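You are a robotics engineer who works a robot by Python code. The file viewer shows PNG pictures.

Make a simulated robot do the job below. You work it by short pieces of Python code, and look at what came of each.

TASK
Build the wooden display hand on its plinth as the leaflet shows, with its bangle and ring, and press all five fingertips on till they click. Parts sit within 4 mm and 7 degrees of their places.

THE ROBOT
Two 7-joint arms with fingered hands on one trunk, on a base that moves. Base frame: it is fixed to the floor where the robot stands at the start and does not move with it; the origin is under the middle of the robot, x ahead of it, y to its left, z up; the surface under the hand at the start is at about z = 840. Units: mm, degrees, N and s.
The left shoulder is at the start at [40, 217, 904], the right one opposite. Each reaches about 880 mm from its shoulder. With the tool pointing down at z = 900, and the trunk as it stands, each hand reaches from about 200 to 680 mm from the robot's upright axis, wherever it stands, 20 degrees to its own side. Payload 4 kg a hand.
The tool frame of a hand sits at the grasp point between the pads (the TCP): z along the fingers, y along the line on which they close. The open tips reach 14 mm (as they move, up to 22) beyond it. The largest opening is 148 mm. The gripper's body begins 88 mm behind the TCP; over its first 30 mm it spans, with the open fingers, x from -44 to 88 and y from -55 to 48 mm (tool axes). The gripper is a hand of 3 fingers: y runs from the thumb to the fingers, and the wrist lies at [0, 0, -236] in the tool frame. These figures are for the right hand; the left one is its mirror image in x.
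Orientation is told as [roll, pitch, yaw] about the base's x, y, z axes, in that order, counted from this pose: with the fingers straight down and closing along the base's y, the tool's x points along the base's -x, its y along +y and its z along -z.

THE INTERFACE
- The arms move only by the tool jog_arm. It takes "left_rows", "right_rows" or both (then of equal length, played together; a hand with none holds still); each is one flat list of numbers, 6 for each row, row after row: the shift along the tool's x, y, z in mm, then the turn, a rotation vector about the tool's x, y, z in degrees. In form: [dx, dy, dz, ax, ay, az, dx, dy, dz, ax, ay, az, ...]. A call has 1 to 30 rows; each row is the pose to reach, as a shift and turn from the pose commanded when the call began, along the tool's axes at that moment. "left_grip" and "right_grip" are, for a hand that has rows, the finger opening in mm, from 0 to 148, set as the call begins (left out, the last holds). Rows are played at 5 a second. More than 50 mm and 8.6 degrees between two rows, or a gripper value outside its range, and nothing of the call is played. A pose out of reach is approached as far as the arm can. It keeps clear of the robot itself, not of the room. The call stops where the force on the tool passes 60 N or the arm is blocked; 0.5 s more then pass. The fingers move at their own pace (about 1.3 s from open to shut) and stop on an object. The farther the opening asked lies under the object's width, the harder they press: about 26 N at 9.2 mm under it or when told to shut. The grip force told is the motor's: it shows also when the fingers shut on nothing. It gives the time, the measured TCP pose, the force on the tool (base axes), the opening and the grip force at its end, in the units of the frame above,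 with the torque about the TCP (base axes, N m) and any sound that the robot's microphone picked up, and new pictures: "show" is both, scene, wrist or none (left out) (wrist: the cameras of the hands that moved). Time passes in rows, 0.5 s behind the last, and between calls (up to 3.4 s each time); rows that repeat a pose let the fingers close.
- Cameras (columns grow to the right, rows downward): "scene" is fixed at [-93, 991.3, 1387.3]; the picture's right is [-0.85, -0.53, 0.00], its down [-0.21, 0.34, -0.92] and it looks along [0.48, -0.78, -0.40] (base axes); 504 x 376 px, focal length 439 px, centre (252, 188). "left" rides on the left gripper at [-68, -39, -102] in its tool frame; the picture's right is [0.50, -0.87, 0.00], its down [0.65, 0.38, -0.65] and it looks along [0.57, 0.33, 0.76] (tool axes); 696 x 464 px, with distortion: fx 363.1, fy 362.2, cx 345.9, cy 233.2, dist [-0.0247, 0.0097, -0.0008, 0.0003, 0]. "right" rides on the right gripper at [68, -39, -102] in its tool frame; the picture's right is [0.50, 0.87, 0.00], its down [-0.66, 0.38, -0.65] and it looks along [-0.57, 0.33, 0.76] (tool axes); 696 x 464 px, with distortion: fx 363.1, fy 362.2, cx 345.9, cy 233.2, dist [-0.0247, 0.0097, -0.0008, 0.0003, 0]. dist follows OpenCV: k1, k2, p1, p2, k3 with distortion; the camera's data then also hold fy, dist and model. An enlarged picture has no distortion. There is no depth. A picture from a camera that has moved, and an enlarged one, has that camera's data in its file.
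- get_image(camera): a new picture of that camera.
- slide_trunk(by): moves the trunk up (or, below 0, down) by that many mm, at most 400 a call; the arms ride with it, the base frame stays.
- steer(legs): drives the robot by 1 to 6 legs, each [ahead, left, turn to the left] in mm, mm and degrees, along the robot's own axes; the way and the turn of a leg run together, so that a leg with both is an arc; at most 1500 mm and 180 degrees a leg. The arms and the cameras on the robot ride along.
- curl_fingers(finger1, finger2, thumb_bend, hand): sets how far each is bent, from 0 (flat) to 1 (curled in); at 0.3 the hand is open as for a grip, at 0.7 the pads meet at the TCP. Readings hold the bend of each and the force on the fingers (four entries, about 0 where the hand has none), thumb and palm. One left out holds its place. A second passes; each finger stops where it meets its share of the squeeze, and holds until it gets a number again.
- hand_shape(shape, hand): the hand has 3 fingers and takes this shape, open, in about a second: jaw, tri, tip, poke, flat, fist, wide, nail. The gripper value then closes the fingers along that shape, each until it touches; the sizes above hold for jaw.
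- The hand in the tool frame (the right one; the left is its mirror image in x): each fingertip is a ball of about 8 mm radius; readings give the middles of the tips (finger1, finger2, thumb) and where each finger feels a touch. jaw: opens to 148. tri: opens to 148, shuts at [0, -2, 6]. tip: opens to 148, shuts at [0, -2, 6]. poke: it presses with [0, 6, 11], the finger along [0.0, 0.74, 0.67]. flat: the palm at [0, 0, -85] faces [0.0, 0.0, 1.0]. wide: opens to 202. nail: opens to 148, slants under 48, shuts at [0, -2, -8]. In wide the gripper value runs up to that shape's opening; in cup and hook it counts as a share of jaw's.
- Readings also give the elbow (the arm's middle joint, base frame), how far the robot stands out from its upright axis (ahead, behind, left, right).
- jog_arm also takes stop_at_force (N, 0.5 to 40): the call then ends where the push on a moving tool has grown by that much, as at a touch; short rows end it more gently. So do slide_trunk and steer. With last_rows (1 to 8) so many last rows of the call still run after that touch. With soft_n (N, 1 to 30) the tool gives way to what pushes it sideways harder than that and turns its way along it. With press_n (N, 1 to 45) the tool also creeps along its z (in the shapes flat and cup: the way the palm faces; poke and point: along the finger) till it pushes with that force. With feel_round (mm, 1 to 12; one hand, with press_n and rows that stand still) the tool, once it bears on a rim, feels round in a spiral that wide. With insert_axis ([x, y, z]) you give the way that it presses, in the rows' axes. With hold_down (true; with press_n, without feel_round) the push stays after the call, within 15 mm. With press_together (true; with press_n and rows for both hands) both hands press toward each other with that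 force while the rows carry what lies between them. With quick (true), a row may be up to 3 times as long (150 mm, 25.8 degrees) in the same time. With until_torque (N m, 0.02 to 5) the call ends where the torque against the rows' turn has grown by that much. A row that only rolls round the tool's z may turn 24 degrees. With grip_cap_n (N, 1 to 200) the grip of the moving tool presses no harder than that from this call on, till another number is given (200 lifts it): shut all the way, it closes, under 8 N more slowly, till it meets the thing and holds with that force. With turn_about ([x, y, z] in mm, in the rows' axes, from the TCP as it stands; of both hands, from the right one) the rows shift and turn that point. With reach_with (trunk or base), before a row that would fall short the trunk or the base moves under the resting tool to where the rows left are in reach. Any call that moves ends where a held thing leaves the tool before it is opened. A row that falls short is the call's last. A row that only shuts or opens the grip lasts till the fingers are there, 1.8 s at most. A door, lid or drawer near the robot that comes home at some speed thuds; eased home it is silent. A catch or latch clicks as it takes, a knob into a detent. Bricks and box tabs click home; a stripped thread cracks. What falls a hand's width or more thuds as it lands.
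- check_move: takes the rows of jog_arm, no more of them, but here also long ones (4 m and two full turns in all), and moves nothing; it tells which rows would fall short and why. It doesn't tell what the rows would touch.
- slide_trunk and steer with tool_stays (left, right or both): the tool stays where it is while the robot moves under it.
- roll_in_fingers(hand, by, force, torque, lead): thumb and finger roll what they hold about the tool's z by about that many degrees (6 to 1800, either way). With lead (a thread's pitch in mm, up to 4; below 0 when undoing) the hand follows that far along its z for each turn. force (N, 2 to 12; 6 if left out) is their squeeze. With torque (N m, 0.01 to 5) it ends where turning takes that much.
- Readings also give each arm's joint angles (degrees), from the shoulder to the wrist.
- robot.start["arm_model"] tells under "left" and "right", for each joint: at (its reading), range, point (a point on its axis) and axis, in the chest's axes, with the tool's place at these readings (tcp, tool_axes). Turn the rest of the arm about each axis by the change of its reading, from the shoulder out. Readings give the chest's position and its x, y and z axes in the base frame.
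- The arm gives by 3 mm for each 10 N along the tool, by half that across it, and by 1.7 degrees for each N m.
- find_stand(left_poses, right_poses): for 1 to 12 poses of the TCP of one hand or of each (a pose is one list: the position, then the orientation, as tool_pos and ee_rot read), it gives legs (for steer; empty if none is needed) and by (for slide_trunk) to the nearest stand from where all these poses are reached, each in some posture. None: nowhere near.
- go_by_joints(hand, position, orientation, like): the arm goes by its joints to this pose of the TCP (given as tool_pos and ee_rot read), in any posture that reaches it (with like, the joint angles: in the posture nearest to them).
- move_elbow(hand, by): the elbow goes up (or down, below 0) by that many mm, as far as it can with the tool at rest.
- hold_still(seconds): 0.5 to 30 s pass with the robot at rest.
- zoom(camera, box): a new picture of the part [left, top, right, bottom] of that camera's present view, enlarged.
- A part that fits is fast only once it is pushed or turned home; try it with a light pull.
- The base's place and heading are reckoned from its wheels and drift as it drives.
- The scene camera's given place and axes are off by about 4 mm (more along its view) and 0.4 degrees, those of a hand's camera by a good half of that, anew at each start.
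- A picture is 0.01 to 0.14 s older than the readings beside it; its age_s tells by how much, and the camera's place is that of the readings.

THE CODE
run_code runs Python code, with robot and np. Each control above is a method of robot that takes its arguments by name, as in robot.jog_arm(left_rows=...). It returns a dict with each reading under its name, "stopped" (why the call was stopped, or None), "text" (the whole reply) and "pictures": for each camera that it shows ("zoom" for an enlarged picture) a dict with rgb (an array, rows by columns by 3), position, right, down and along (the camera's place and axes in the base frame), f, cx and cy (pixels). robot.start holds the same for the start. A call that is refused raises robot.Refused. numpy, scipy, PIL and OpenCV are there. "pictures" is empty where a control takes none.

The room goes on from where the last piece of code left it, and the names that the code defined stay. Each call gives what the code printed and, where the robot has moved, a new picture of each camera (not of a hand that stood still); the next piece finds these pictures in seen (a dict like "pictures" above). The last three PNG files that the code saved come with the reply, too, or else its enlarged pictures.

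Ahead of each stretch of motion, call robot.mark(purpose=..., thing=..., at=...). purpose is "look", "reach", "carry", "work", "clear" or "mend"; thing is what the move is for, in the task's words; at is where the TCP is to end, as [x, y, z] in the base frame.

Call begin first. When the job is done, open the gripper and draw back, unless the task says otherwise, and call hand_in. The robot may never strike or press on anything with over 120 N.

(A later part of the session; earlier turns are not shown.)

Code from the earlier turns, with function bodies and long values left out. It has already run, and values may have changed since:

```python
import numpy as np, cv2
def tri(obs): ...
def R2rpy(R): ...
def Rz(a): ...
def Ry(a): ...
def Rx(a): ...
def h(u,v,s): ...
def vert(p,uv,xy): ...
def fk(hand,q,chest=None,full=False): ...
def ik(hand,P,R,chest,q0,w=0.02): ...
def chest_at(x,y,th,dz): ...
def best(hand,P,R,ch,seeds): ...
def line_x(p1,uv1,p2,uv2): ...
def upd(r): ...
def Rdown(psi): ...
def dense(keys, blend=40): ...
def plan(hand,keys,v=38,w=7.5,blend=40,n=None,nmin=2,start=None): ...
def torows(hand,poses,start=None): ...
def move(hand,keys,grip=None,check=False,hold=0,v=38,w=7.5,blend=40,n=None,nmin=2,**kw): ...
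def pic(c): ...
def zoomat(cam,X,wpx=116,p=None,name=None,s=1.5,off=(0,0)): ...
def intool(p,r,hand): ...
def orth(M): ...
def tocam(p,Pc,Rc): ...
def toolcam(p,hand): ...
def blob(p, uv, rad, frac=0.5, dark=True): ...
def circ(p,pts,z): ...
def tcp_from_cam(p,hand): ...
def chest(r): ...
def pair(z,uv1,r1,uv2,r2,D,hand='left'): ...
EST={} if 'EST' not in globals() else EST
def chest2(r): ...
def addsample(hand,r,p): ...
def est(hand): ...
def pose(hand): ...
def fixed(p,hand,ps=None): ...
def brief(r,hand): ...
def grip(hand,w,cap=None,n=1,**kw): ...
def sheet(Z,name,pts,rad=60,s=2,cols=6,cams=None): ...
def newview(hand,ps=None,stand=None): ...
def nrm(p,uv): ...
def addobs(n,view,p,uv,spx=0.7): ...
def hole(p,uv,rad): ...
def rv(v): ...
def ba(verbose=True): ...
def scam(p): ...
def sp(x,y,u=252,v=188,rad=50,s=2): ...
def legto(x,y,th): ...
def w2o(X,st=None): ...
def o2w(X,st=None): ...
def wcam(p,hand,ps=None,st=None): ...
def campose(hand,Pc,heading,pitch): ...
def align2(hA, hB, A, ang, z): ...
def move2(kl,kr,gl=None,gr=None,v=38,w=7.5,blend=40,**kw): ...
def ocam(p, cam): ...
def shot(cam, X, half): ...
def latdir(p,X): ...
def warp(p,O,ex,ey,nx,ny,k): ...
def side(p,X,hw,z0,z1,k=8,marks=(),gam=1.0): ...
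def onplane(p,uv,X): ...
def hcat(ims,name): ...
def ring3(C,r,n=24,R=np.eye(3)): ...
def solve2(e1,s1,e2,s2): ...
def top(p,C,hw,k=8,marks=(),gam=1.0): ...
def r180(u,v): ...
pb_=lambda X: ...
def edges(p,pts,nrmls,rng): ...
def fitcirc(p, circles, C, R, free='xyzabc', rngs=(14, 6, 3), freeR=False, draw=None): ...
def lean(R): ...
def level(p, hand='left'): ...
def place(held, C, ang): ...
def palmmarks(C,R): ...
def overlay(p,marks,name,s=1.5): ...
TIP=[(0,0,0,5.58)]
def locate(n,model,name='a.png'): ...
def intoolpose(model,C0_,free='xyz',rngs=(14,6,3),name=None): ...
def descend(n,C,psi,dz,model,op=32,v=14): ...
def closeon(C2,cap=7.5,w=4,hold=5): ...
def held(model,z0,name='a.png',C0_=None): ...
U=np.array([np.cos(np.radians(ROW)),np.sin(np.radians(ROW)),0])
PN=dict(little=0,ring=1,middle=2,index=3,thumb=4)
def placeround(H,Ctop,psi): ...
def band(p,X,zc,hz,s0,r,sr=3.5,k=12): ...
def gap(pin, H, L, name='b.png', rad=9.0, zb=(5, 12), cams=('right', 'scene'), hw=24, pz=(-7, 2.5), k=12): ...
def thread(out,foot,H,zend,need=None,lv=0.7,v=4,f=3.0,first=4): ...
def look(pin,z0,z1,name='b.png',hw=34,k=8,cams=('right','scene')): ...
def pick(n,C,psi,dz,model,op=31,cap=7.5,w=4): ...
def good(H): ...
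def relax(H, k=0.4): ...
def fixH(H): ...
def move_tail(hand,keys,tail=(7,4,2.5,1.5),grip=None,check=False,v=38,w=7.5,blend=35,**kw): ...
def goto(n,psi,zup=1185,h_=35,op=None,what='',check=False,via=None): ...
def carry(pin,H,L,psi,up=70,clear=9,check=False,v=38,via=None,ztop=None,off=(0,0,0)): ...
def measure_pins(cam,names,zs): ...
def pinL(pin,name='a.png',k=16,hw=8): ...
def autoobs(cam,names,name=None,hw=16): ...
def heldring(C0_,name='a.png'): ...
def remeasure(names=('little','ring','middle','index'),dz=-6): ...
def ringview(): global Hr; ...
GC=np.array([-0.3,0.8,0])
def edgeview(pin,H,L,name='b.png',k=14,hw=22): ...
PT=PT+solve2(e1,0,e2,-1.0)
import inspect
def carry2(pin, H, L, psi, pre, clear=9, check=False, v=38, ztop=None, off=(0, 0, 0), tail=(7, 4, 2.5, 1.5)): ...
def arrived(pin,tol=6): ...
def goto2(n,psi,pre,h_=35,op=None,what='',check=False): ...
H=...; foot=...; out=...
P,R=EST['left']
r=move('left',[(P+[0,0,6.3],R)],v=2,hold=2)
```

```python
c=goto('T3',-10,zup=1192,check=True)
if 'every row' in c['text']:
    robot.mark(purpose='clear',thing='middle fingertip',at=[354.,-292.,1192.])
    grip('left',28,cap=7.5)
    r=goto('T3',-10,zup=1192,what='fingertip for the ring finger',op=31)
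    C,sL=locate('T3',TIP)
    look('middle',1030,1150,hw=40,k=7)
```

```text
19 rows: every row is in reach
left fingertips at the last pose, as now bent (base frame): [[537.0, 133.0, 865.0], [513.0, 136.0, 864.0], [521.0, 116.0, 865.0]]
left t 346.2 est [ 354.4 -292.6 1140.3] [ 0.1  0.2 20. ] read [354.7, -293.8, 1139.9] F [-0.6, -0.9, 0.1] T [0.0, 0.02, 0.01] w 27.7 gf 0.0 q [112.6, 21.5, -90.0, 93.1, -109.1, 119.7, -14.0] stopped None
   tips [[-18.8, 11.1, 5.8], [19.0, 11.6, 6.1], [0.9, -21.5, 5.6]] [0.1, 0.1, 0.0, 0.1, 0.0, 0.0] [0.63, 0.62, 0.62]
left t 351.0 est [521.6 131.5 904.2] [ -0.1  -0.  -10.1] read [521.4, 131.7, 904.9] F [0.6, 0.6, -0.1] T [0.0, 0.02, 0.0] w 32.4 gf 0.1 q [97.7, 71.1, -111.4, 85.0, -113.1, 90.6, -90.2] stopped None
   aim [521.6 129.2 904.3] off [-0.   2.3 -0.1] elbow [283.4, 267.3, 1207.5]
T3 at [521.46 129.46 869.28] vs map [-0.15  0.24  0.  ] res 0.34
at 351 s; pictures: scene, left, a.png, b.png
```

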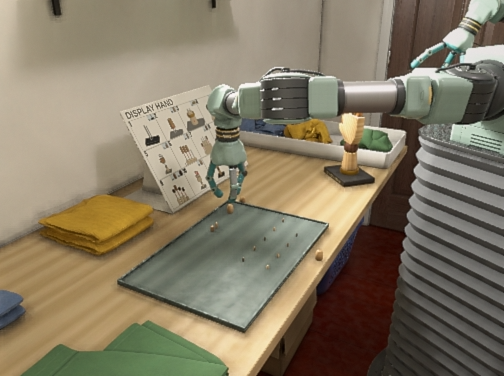

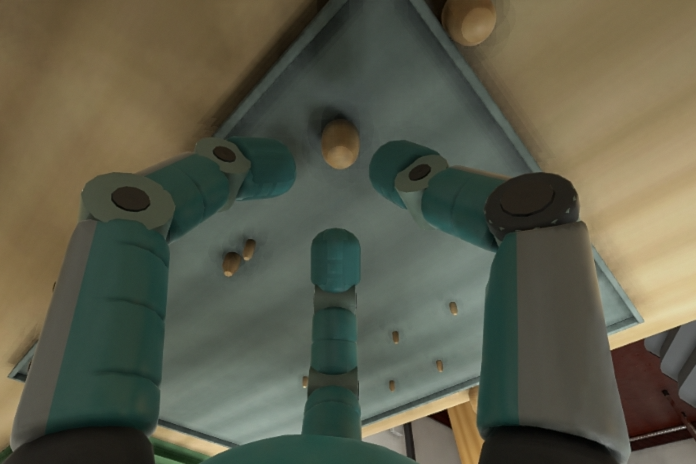

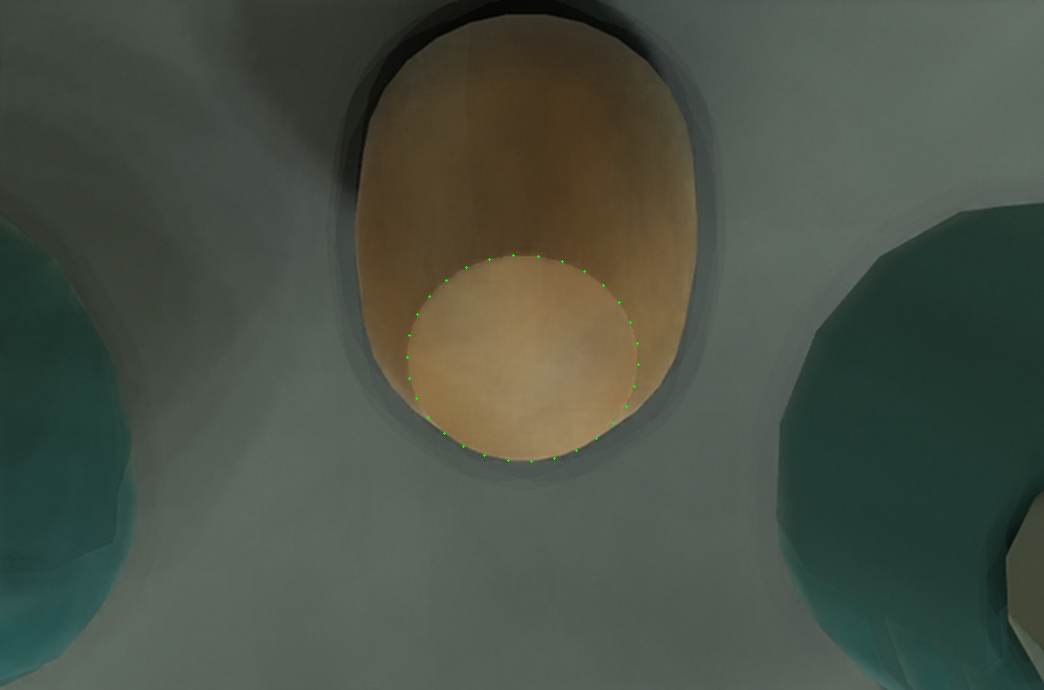

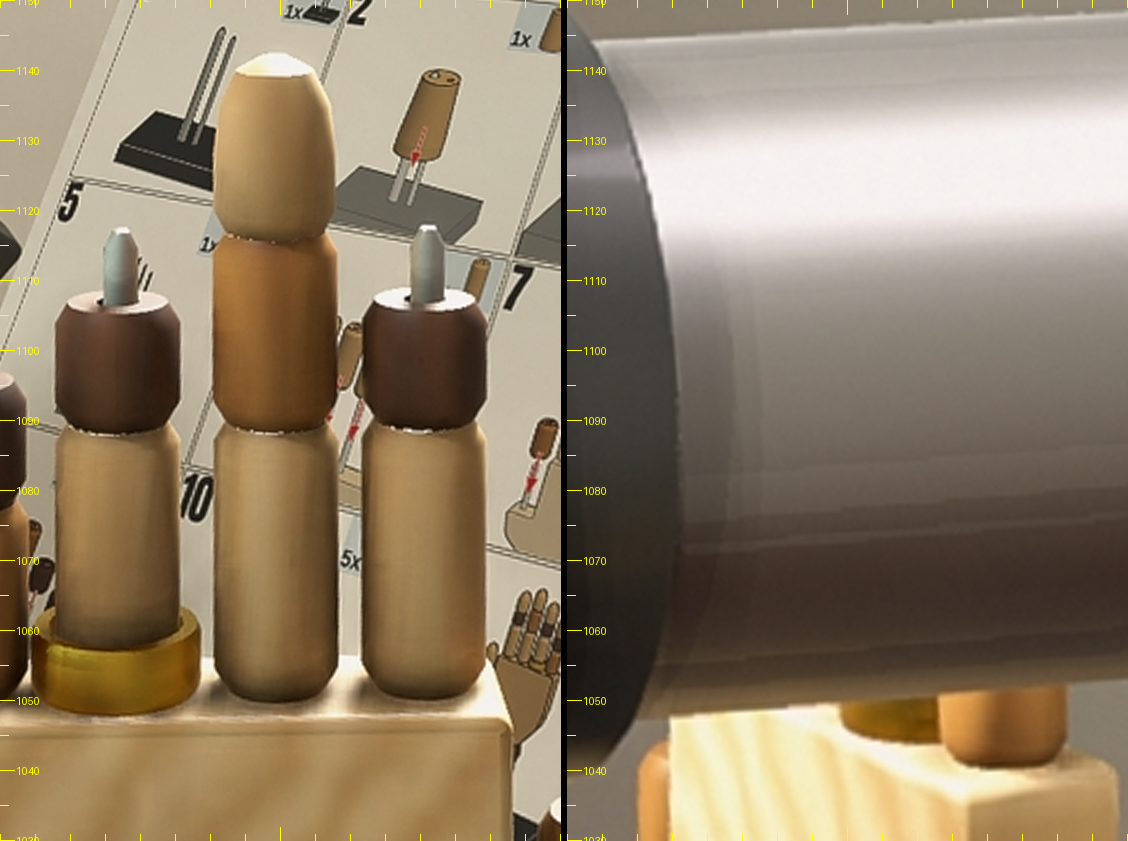

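```python
GC0=GC.copy()
def pickoff(n,C,psi,dz,model,gapdir,delta,**kw):
    global GC
    GC=GC0+delta*np.array([np.cos(np.radians(gapdir)),np.sin(np.radians(gapdir)),0])
    try: return pick(n,C,psi,dz,model,**kw)
    finally: GC=GC0.copy()
H=pickoff('T3',C,-10,0.0,TIP,-30,2.0); print(good(H))
P,R=EST['left']
if good(H):
    Hr=relax(H,0.3); pre=[(P+[0,0,70],0)]
    c=carry2('ring',Hr,23,-10,pre,check=True,ztop=1140)
```

```text
left t 353.7 est [520.4 128.5 869.5] [ -0.1  -0.  -10.1] read [521.3, 128.0, 869.9] F [0.6, 0.5, -0.6] T [0.01, -0.02, -0.02] w 32.4 gf 0.1 q [92.4, 70.1, -110.8, 84.2, -111.9, 84.8, -87.4] stopped None
T3 at [522.01 129.44 869.28] vs map [0.41 0.22 0.  ] res 0.34
part minus grasp centre [ 0.23  1.38 -0.27]
left t 355.3 est [520.9 129.5 868.8] [ -0.1  -0.  -10.1] read [520.5, 128.7, 869.3] F [0.1, -0.4, 0.3] T [0.01, 0.02, 0.03] w 13.3 gf 7.6 q [92.3, 70.1, -110.8, 83.9, -111.8, 84.7, -87.6] stopped None
    [[-12.0, 7.5, 5.7], [13.5, 6.9, 5.2], [0.0, -12.8, 4.9]] [6.2, 5.7, 0.0, 0.0, 5.4, 0.0] [0.67, 0.67, 0.67]
held top [-0.44  0.74  0.41] lean [-0.25 -0.43] res 0.16
True
20 rows: every row is in reach
left fingertips at the last pose, as now bent (base frame): [[352.0, -275.0, 1118.0], [328.0, -271.0, 1119.0], [337.0, -293.0, 1119.0]]
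at 355 s; pictures: scene, left, a.png
```

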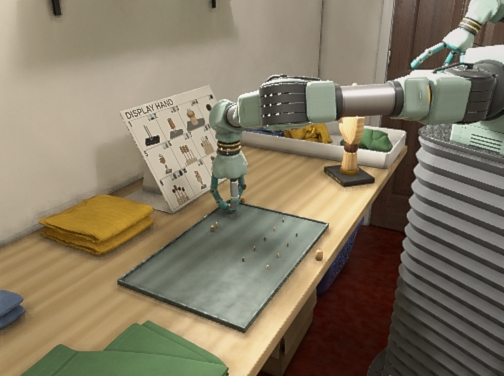

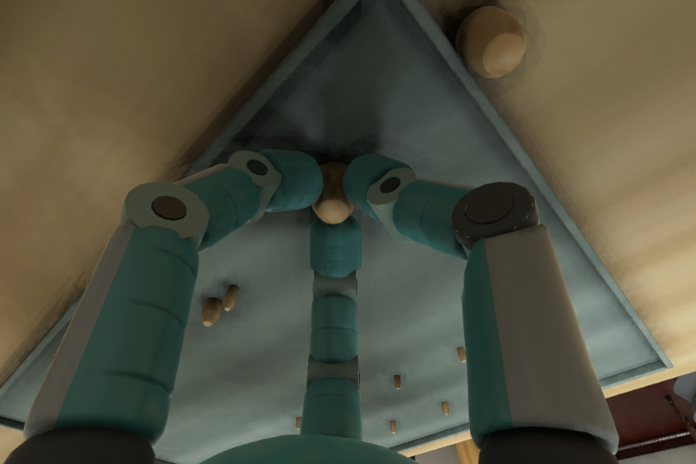

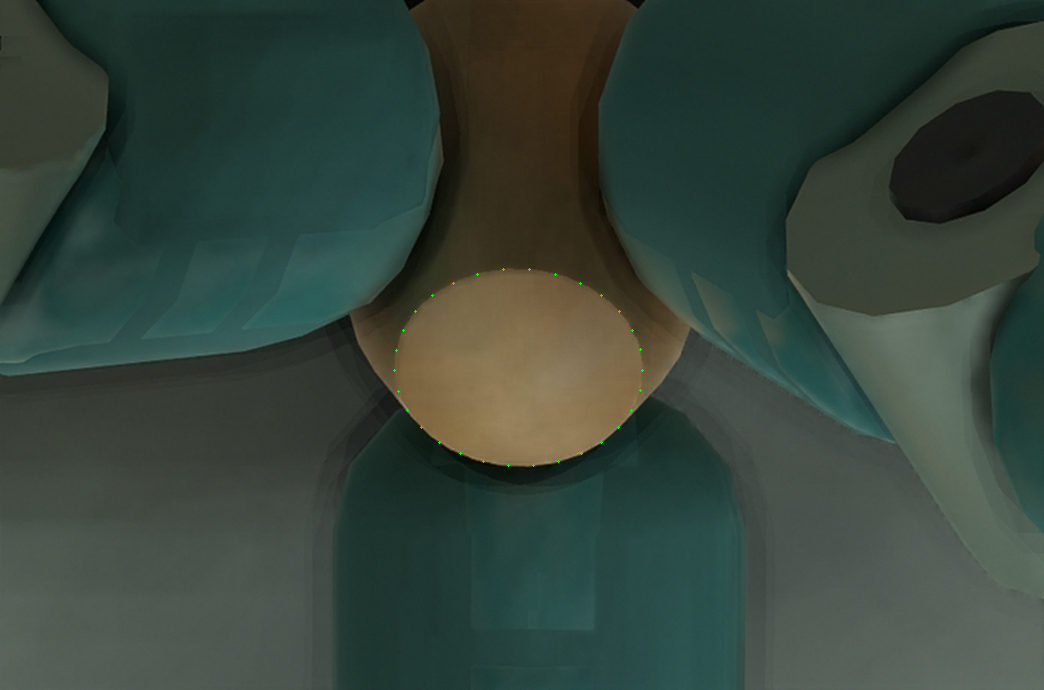

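```python
robot.mark(purpose='carry',thing='fingertip onto the ring finger',at=[float(v) for v in PT[PN['ring']]+[0,0,15]])
r=carry2('ring',Hr,23,-10,pre,ztop=1140,off=-1.2*U,clear=8,tail=(9,6,4,2.5,1.5))
if arrived('ring'): H=fixH(held(TIP,0)); out,foot=edgeview('ring',H,23)
```

```text
left t 361.3 est [ 337.3 -280.1 1148.4] [  0.   -0.  -10.1] read [338.1, -279.6, 1149.4] F [0.0, 0.6, -1.1] T [-0.02, 0.0, 0.05] w 14.5 gf 8.1 q [115.4, 23.2, -91.2, 97.9, -105.3, 117.4, -40.2] stopped None
   aim [ 337.1 -277.2 1148.1] off [ 0.2 -2.9  0.3] elbow [348.3, 1.8, 1347.8]
    [6.5, 6.3, 0.0, 0.1, 5.6, 0.0]
held top [-0.09  0.82  0.95] lean [-0.07  1.02] res 0.12
right pin -1.56 r 2.45 at px 286 model part 1.41
scene pin -0.10 r 2.35 at px 930 model part 1.16
foot [ 337.3 -279.7 1125. ] over tip by 9.0 lean [0.07 0.99]
at 361 s; pictures: scene, left, a.png, b.png
```

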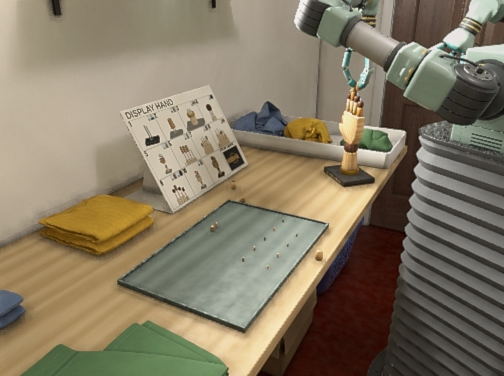

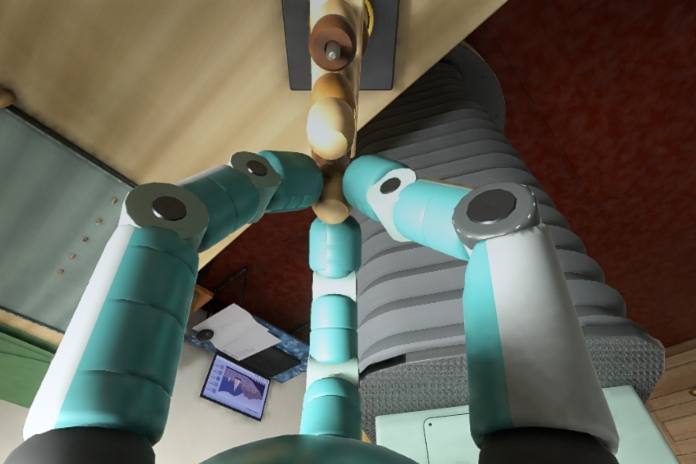

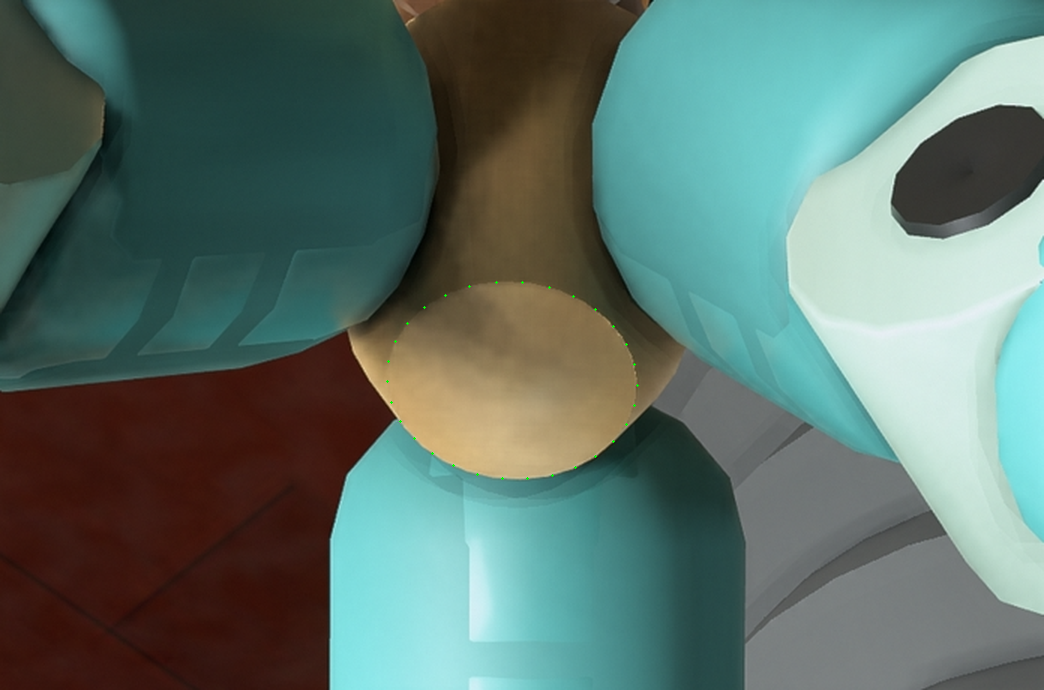

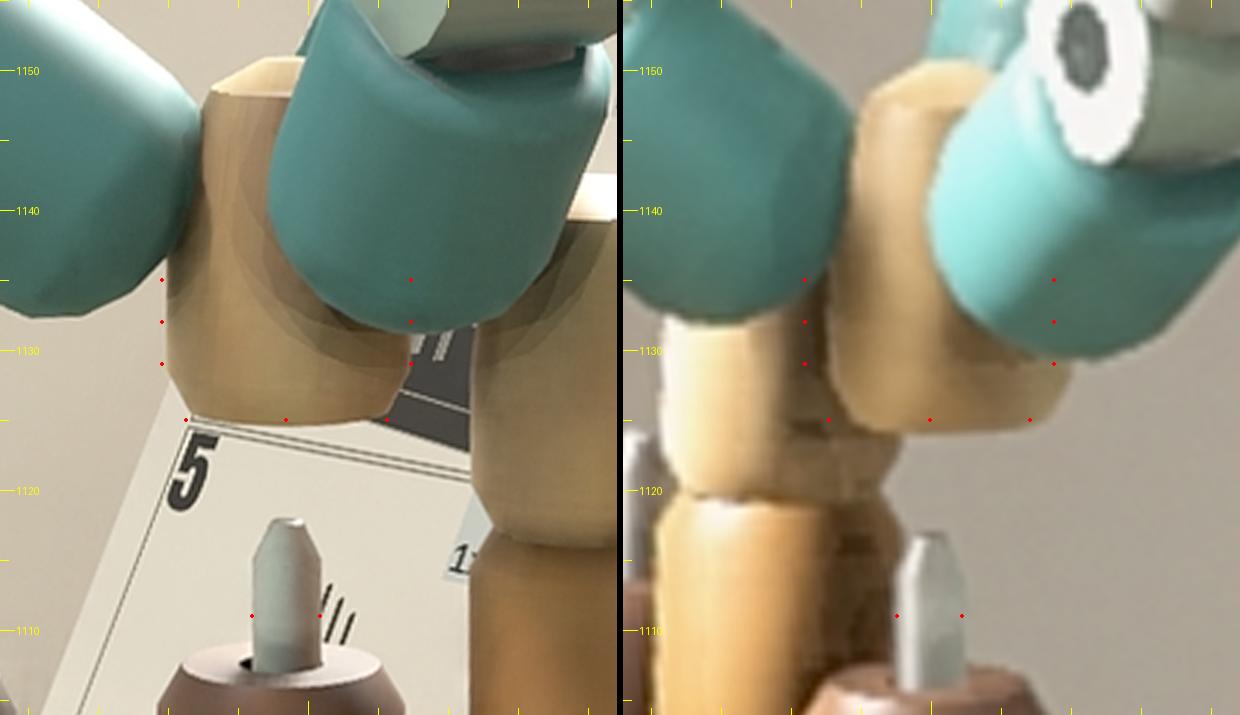

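```python
r=thread(out,foot,H,1133.5,need=[-0.2,-1.5],first=3.5,v=2.5,f=3)
look('ring',1090,1145,hw=26,k=11)
```

```text
shift [1.07 1.51 0.  ]
left t 363.7 est [ 338.6 -278.3 1135. ] [  0.5   0.4 -10.1] read [339.1, -278.2, 1135.6] F [0.1, 0.0, 1.9] T [0.01, 0.0, 0.01] w 13.3 gf 7.7 q [114.1, 23.5, -91.7, 98.7, -105.7, 116.6, -39.6] stopped stopped in row 9 (left hand): the force on the tool changed by as much as was asked; the commanded pose now lies on the row's line, as far along as the tool got
   | stopped in row 9 (left hand): the force on the tool changed by as much as was asked; the commanded pose now lies on the row's line, as far along as the tool got
at 364 s; pictures: scene, left, b.png
```

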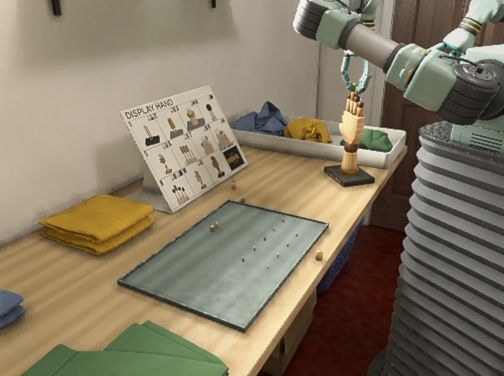

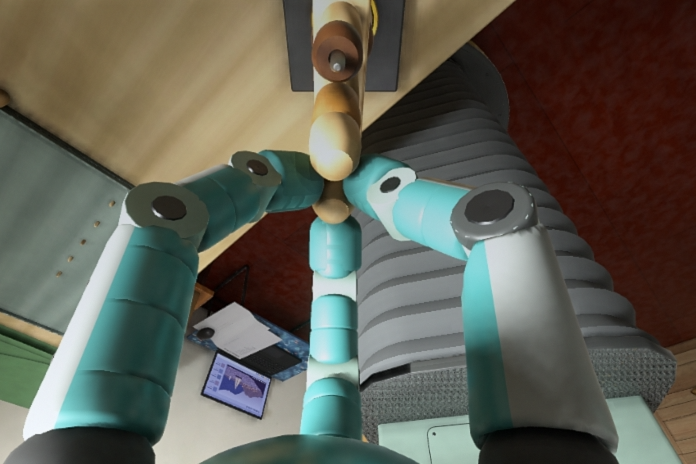

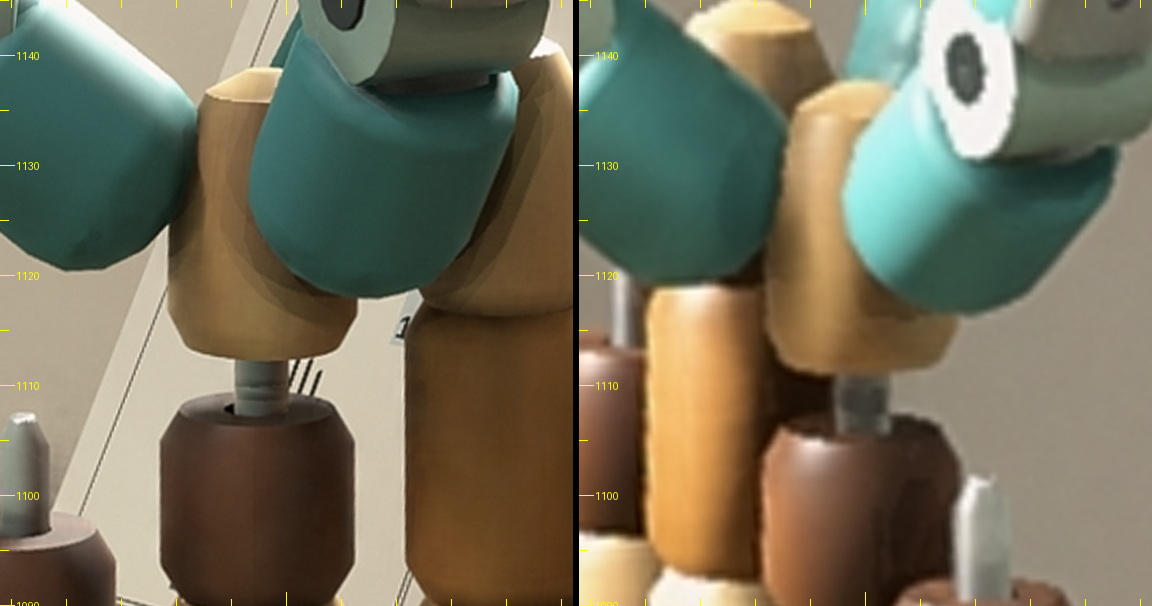

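```python
def press(what,depth=11,back=6.0,f=18):
    P,R=EST['left']
    robot.mark(purpose='work',thing=what+', pressed till it clicks',at=[float(v) for v in P-[0,0,5]])
    r=move('left',[(P-[0,0,depth],R)],v=1.4,stop_at_force=f,grip=0,grip_cap_n=12); print('   ',r['left_finger forces'])
    ok='heard: snap' in r['text']
    if ok and not r['stopped']:
        P2,R2=EST['left']; lag=P2[2]-(P[2]-depth); print('commanded under measured by %.1f'%lag)
        robot.mark(purpose='work',thing=what+', light pull to check',at=[float(v) for v in P2+[0,0,2]])
        r=move('left',[(P2+[0,0,back],R2)],v=2,hold=2); print('   mean',r.get('left_mean force'))
    return ok
ok=press('ring fingertip',depth=10.3)
look('ring',1090,1145,hw=26,k=11)
```

```text
left t 365.9 est [ 338.1 -277.8 1129.3] [  0.4   0.3 -10.1] read [339.3, -278.3, 1128.3] F [-0.6, 0.6, 6.2] T [0.01, 0.01, 0.03] w 14.2 gf 11.8 q [113.3, 23.7, -91.8, 99.3, -106.1, 115.9, -38.8] stopped None
   | heard: snap
    [11.2, 10.7, 0.1, 0.0, 10.8, 0.0]
commanded under measured by 4.6
left t 367.6 est [ 339.1 -277.4 1131.4] [  0.4   0.4 -10.2] read [340.1, -277.1, 1131.4] F [0.0, 0.1, -2.4] T [-0.01, 0.03, -0.01] w 14.3 gf 12.0 q [113.7, 23.6, -91.8, 99.1, -105.9, 116.1, -39.1] stopped None
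   mean [-0.22, -0.23, -2.09]
at 368 s; pictures: scene, left, b.png
```

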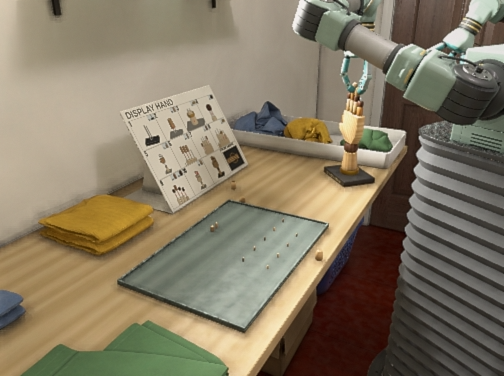

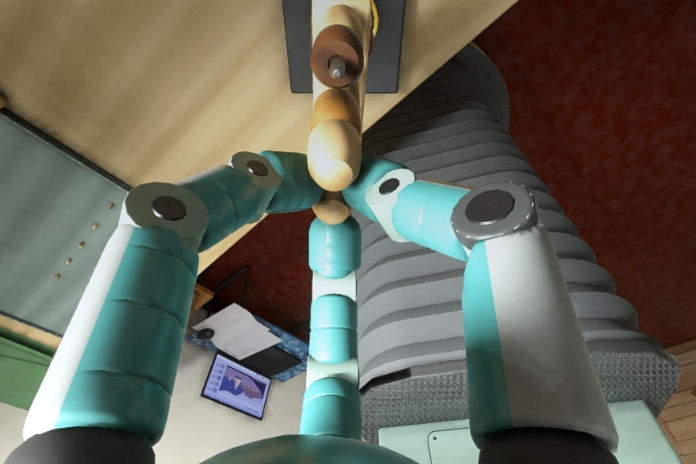

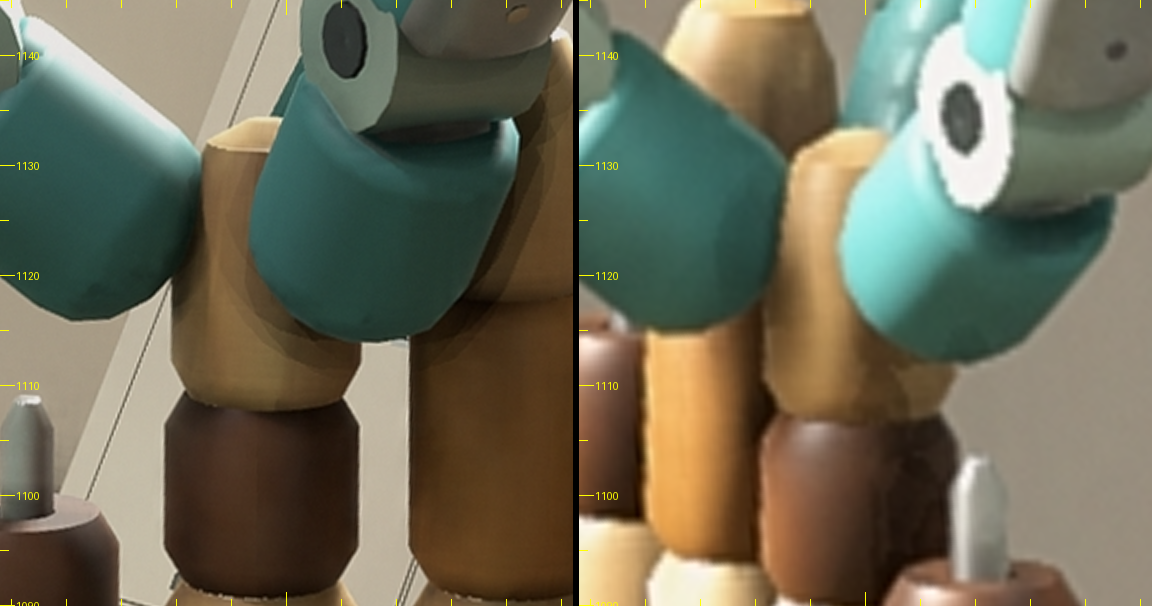

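```python
c=goto('T1',-55,zup=1192,check=True)
if 'every row' in c['text']:
    robot.mark(purpose='clear',thing='ring fingertip',at=[338.,-278.,1192.])
    P,R=EST['left']; r=move('left',[(P-[0,0,1.8],R)],n=1)
    grip('left',29,cap=7.5)
    r=goto('T1',-55,zup=1192,what='fingertip for the index finger',op=31)
    C,sL=locate('T1',TIP)
    look('middle',960,1150,hw=60,k=5)
```

```text
18 rows: every row is in reach
left fingertips at the last pose, as now bent (base frame): [[624.0, -23.0, 861.0], [611.0, -3.0, 861.0], [602.0, -24.0, 861.0]]
left t 368.2 est [ 338.7 -277.4 1129.8] [  0.5   0.4 -10.2] read [339.0, -277.9, 1129.9] F [0.0, 0.4, -0.9] T [0.02, 0.02, 0.03] w 14.3 gf 11.9 q [113.5, 23.6, -91.8, 99.3, -106.0, 116.0, -38.9] stopped None
left t 369.6 est [ 339.  -278.2 1130.9] [  0.5   0.3 -10.2] read [339.0, -278.3, 1132.1] F [0.0, 0.4, 0.4] T [0.0, 0.02, -0.01] w 28.9 gf 0.0 q [113.6, 23.5, -91.8, 99.1, -106.0, 116.0, -39.0] stopped None
   tips [[-19.7, 11.4, 5.9], [19.7, 10.7, 4.5], [0.1, -21.6, 5.9]] [0.0, 0.0, 0.1, 0.0, 0.0, 0.0] [0.62, 0.63, 0.62]
left t 374.7 est [611.2 -15.9 900.6] [ -0.1  -0.  -54.6] read [612.0, -15.7, 901.0] F [0.2, 0.7, -0.1] T [-0.04, 0.01, -0.02] w 31.4 gf 0.1 q [92.4, 43.6, -109.9, 56.8, -104.9, 90.0, -136.0] stopped None
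   aim [612.1 -18.9 898.2] off [-0.9  3.   2.4] elbow [369.8, 116.9, 1203.7]
T1 at [612.07 -18.82 863.21] vs map [-0.03  0.1   0.  ] res 0.24
at 375 s; pictures: scene, left, a.png, b.png
```

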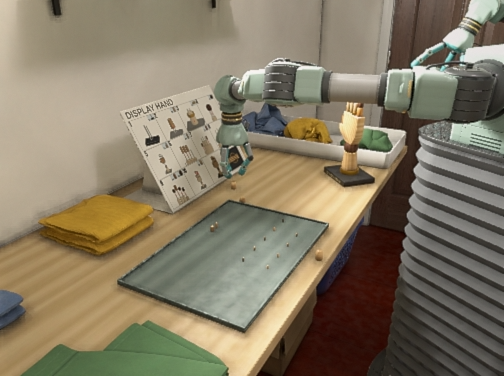

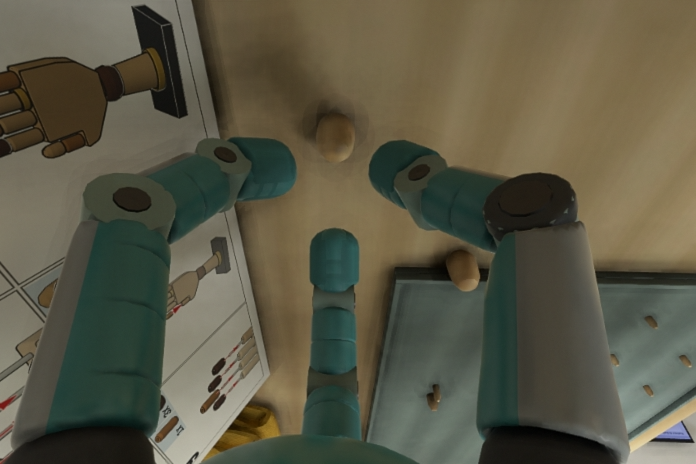

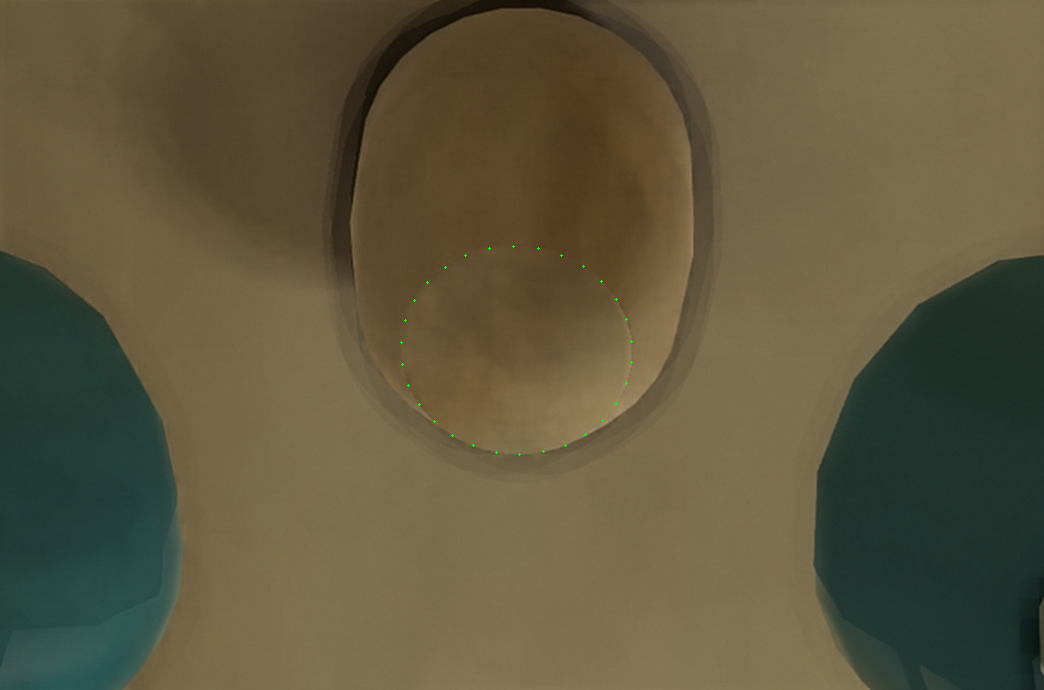

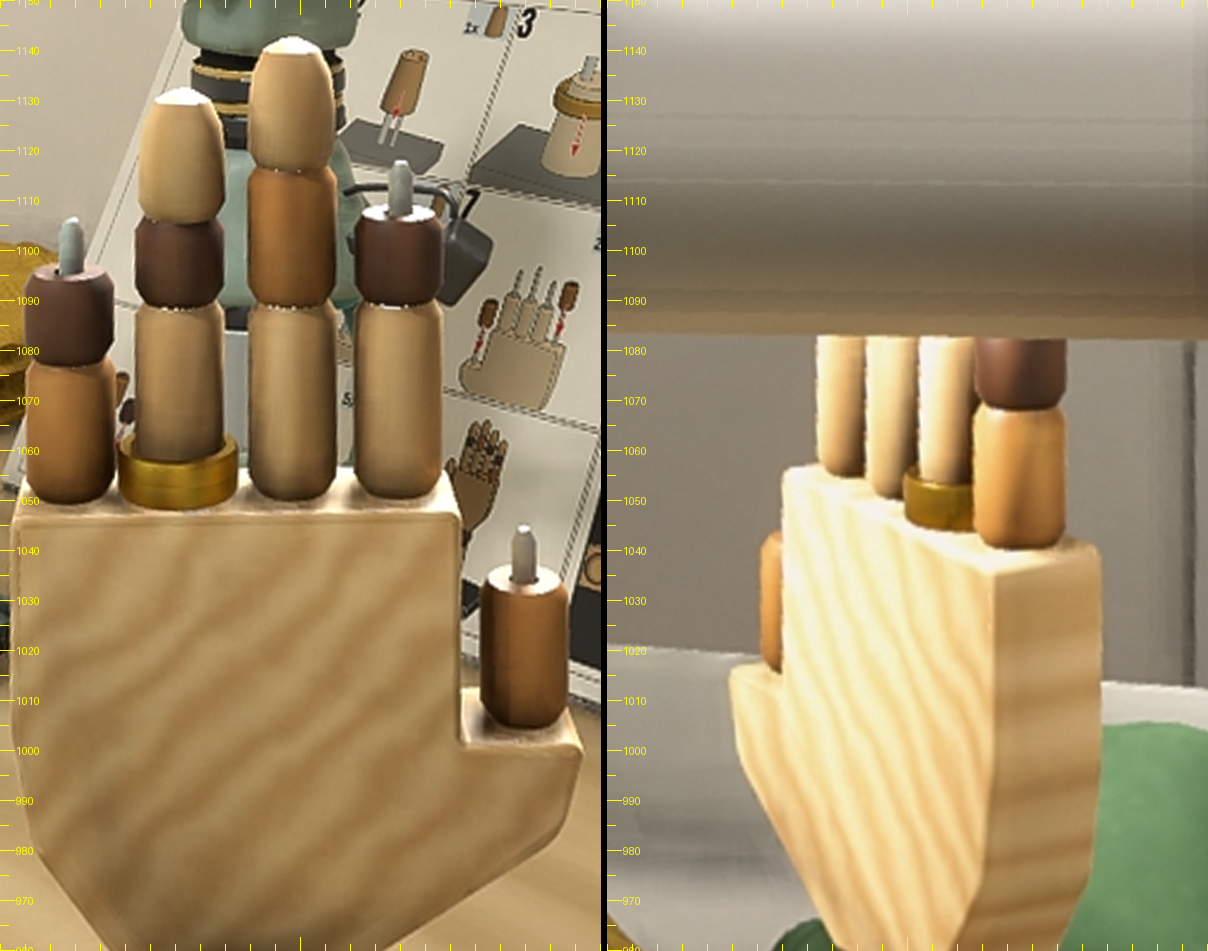

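```python
H=pick('T1',C,-55,0.3,TIP); print(good(H))
P,R=EST['left']
if good(H):
    Hr=relax(H,0.3); pre=[(P+[-4,0,70],0)]
    kw=dict(ztop=1140,off=1.5*U,clear=9)
    c=carry2('index',Hr,23,-70,pre,check=True,**kw)
    if 'every row' in c['text']:
        robot.mark(purpose='carry',thing='fingertip onto the index finger',at=[float(v) for v in PT[PN['index']]+[0,0,15]])
        r=carry2('index',Hr,23,-70,pre,tail=(9,6,4,2.5,1.5),**kw)
        if arrived('index',8): H=fixH(held(TIP,0)); out,foot=edgeview('index',H,23)
```

```text
left t 376.8 est [612.4 -19.4 862.3] [  0.3   0.1 -55.1] read [612.2, -20.9, 861.8] F [0.2, -0.1, -0.1] T [0.0, -0.03, 0.04] w 31.4 gf 0.1 q [87.8, 41.9, -109.0, 54.0, -104.4, 85.9, -135.5] stopped None
T1 at [612.25 -19.11 863.21] vs map [ 0.15 -0.19  0.  ] res 0.16
part minus grasp centre [-0.66 -0.44  0.94]
left t 378.8 est [612.3 -19.5 862.6] [  0.3   0.1 -55. ] read [612.9, -19.2, 862.7] F [0.0, -0.5, 0.3] T [-0.01, -0.04, -0.03] w 12.6 gf 7.0 q [87.9, 42.0, -109.0, 54.3, -104.5, 85.9, -135.2] stopped None
    [[-12.4, 7.0, 4.7], [13.3, 7.5, 5.4], [0.2, -11.3, 5.2]] [6.3, 6.0, 0.1, 0.0, 5.9, 0.0] [0.67, 0.67, 0.67]
held top [-0.81  1.8   1.06] lean [-0.22  0.12] res 0.11
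True
18 rows: every row is in reach
left fingertips at the last pose, as now bent (base frame): [[381.0, -317.0, 1118.0], [372.0, -294.0, 1118.0], [359.0, -313.0, 1118.0]]
left t 384.2 est [ 368.6 -309.3 1148.7] [ -0.2  -0.  -70.1] read [369.3, -309.9, 1148.5] F [0.1, -0.5, -0.2] T [0.0, 0.02, 0.01] w 12.5 gf 7.7 q [117.5, 18.4, -98.0, 86.7, -101.3, 112.9, -106.3] stopped None
   aim [ 370.8 -307.5 1148.4] off [-2.3 -1.8  0.3] elbow [343.9, -29.2, 1360.7]
    [5.7, 5.8, 0.0, 0.0, 6.1, 0.1]
held top [-0.43  1.71  1.06] lean [-0.24 -0.27] res 0.13
right pin -2.06 r 2.45 at px 279 model part 1.75
scene pin 2.98 r 2.35 at px 973 model part 2.03
foot [ 370.1 -308.5 1125.5] over tip by 9.5 lean [-0.18  0.23]
at 384 s; pictures: scene, left, a.png, b.png
```

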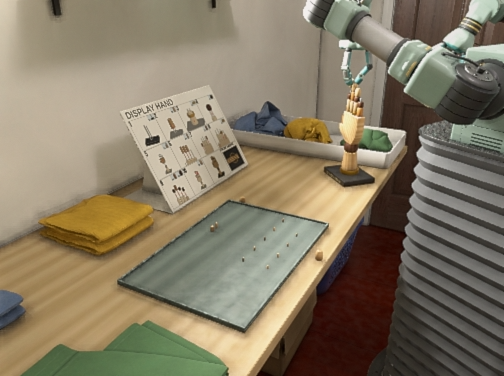

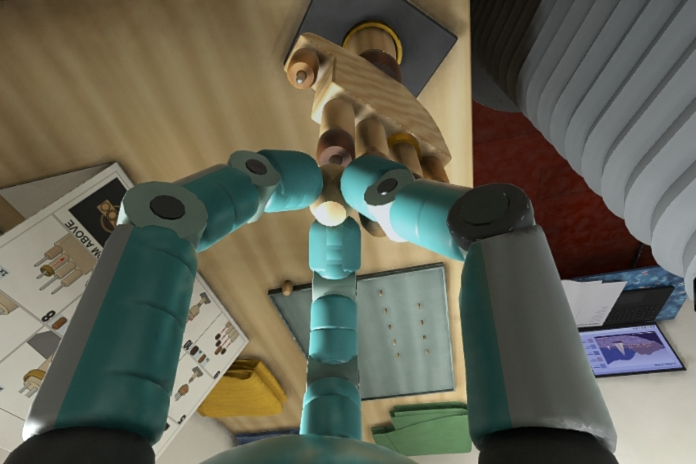

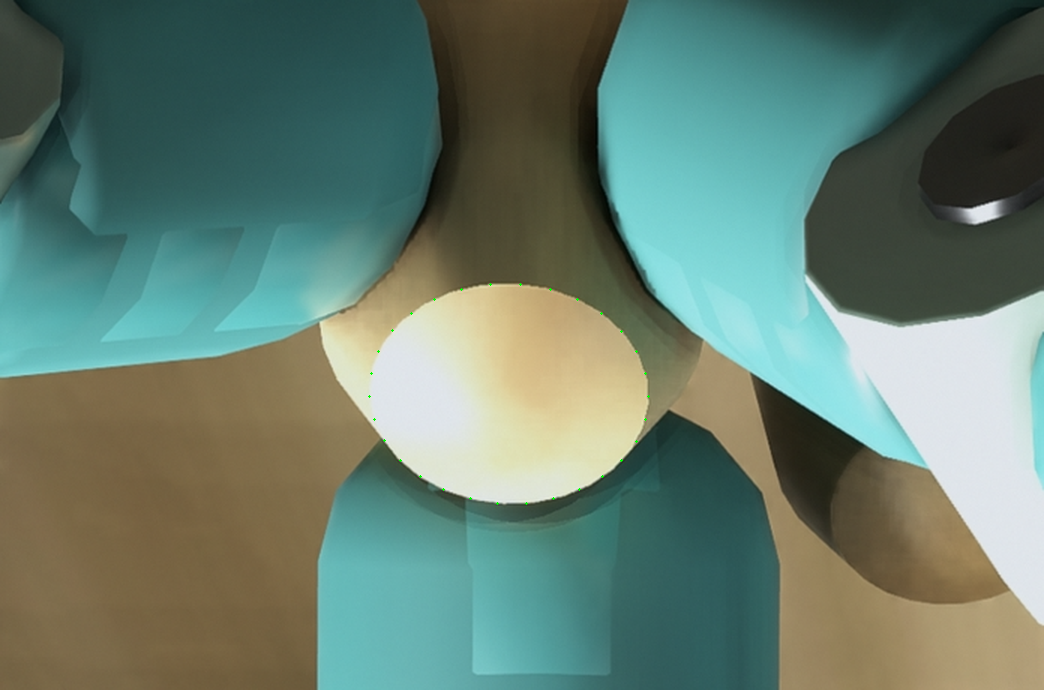

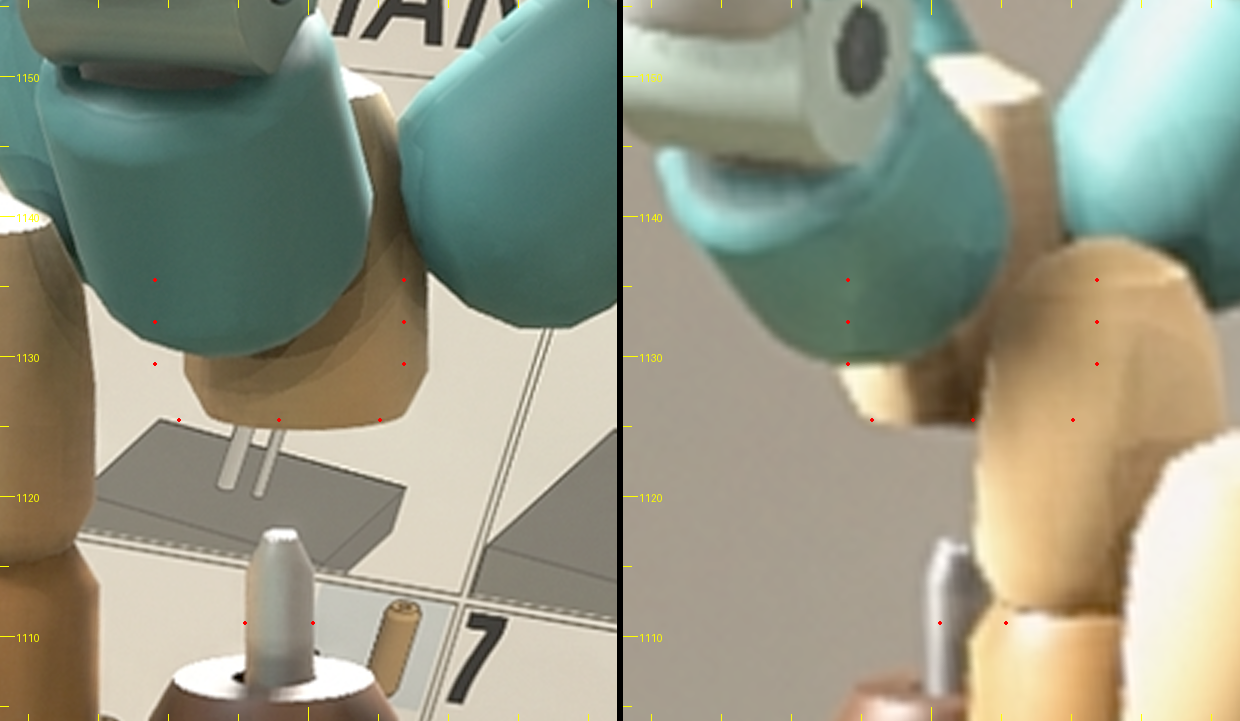

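```python
X=PT[PN['index']]; P,R=EST['left']
p=shot('left',[X[0],X[1],1122],[14,14,22]); e,d=latdir(p,X); print('e',e.round(2),[o[0].round(2) for o in out])
I=side(p,X,18,1092,1150,14)[0]; I.save('a.png')
D=solve2(out[0][0],-1.9,out[1][0],0.0); print(D.round(2),D@e)
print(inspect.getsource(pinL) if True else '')
```

```text
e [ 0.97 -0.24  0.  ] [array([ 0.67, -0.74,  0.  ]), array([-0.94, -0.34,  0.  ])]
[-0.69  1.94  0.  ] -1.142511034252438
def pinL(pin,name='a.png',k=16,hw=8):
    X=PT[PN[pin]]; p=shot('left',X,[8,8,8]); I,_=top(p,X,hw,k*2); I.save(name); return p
at 384 s; pictures: a.png
```

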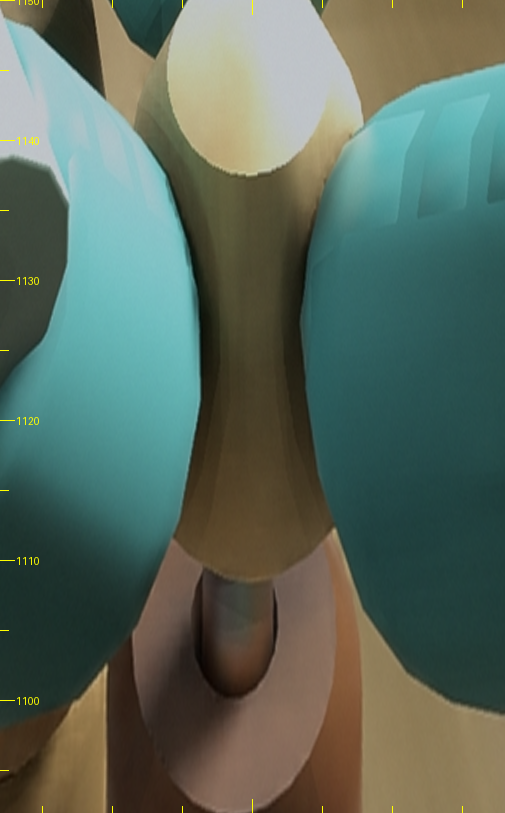

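```python
r=thread(out,foot,H,1133.8,need=[-1.85,-0.15],first=3.5,v=2.5,f=3)
look('index',1090,1145,hw=26,k=11)
```

```text
shift [-0.56  1.99  0.  ]
left t 386.8 est [ 367.8 -305.8 1135.6] [ -0.2   0.2 -70.1] read [367.6, -306.1, 1135.1] F [0.3, -0.7, 1.2] T [-0.03, 0.0, 0.01] w 12.6 gf 7.5 q [116.3, 19.1, -98.2, 88.4, -101.7, 111.7, -104.9] stopped stopped in row 9 (left hand): the force on the tool changed by as much as was asked; the commanded pose now lies on the row's line, as far along as the tool got
   | stopped in row 9 (left hand): the force on the tool changed by as much as was asked; the commanded pose now lies on the row's line, as far along as the tool got
at 387 s; pictures: scene, left, b.png
```

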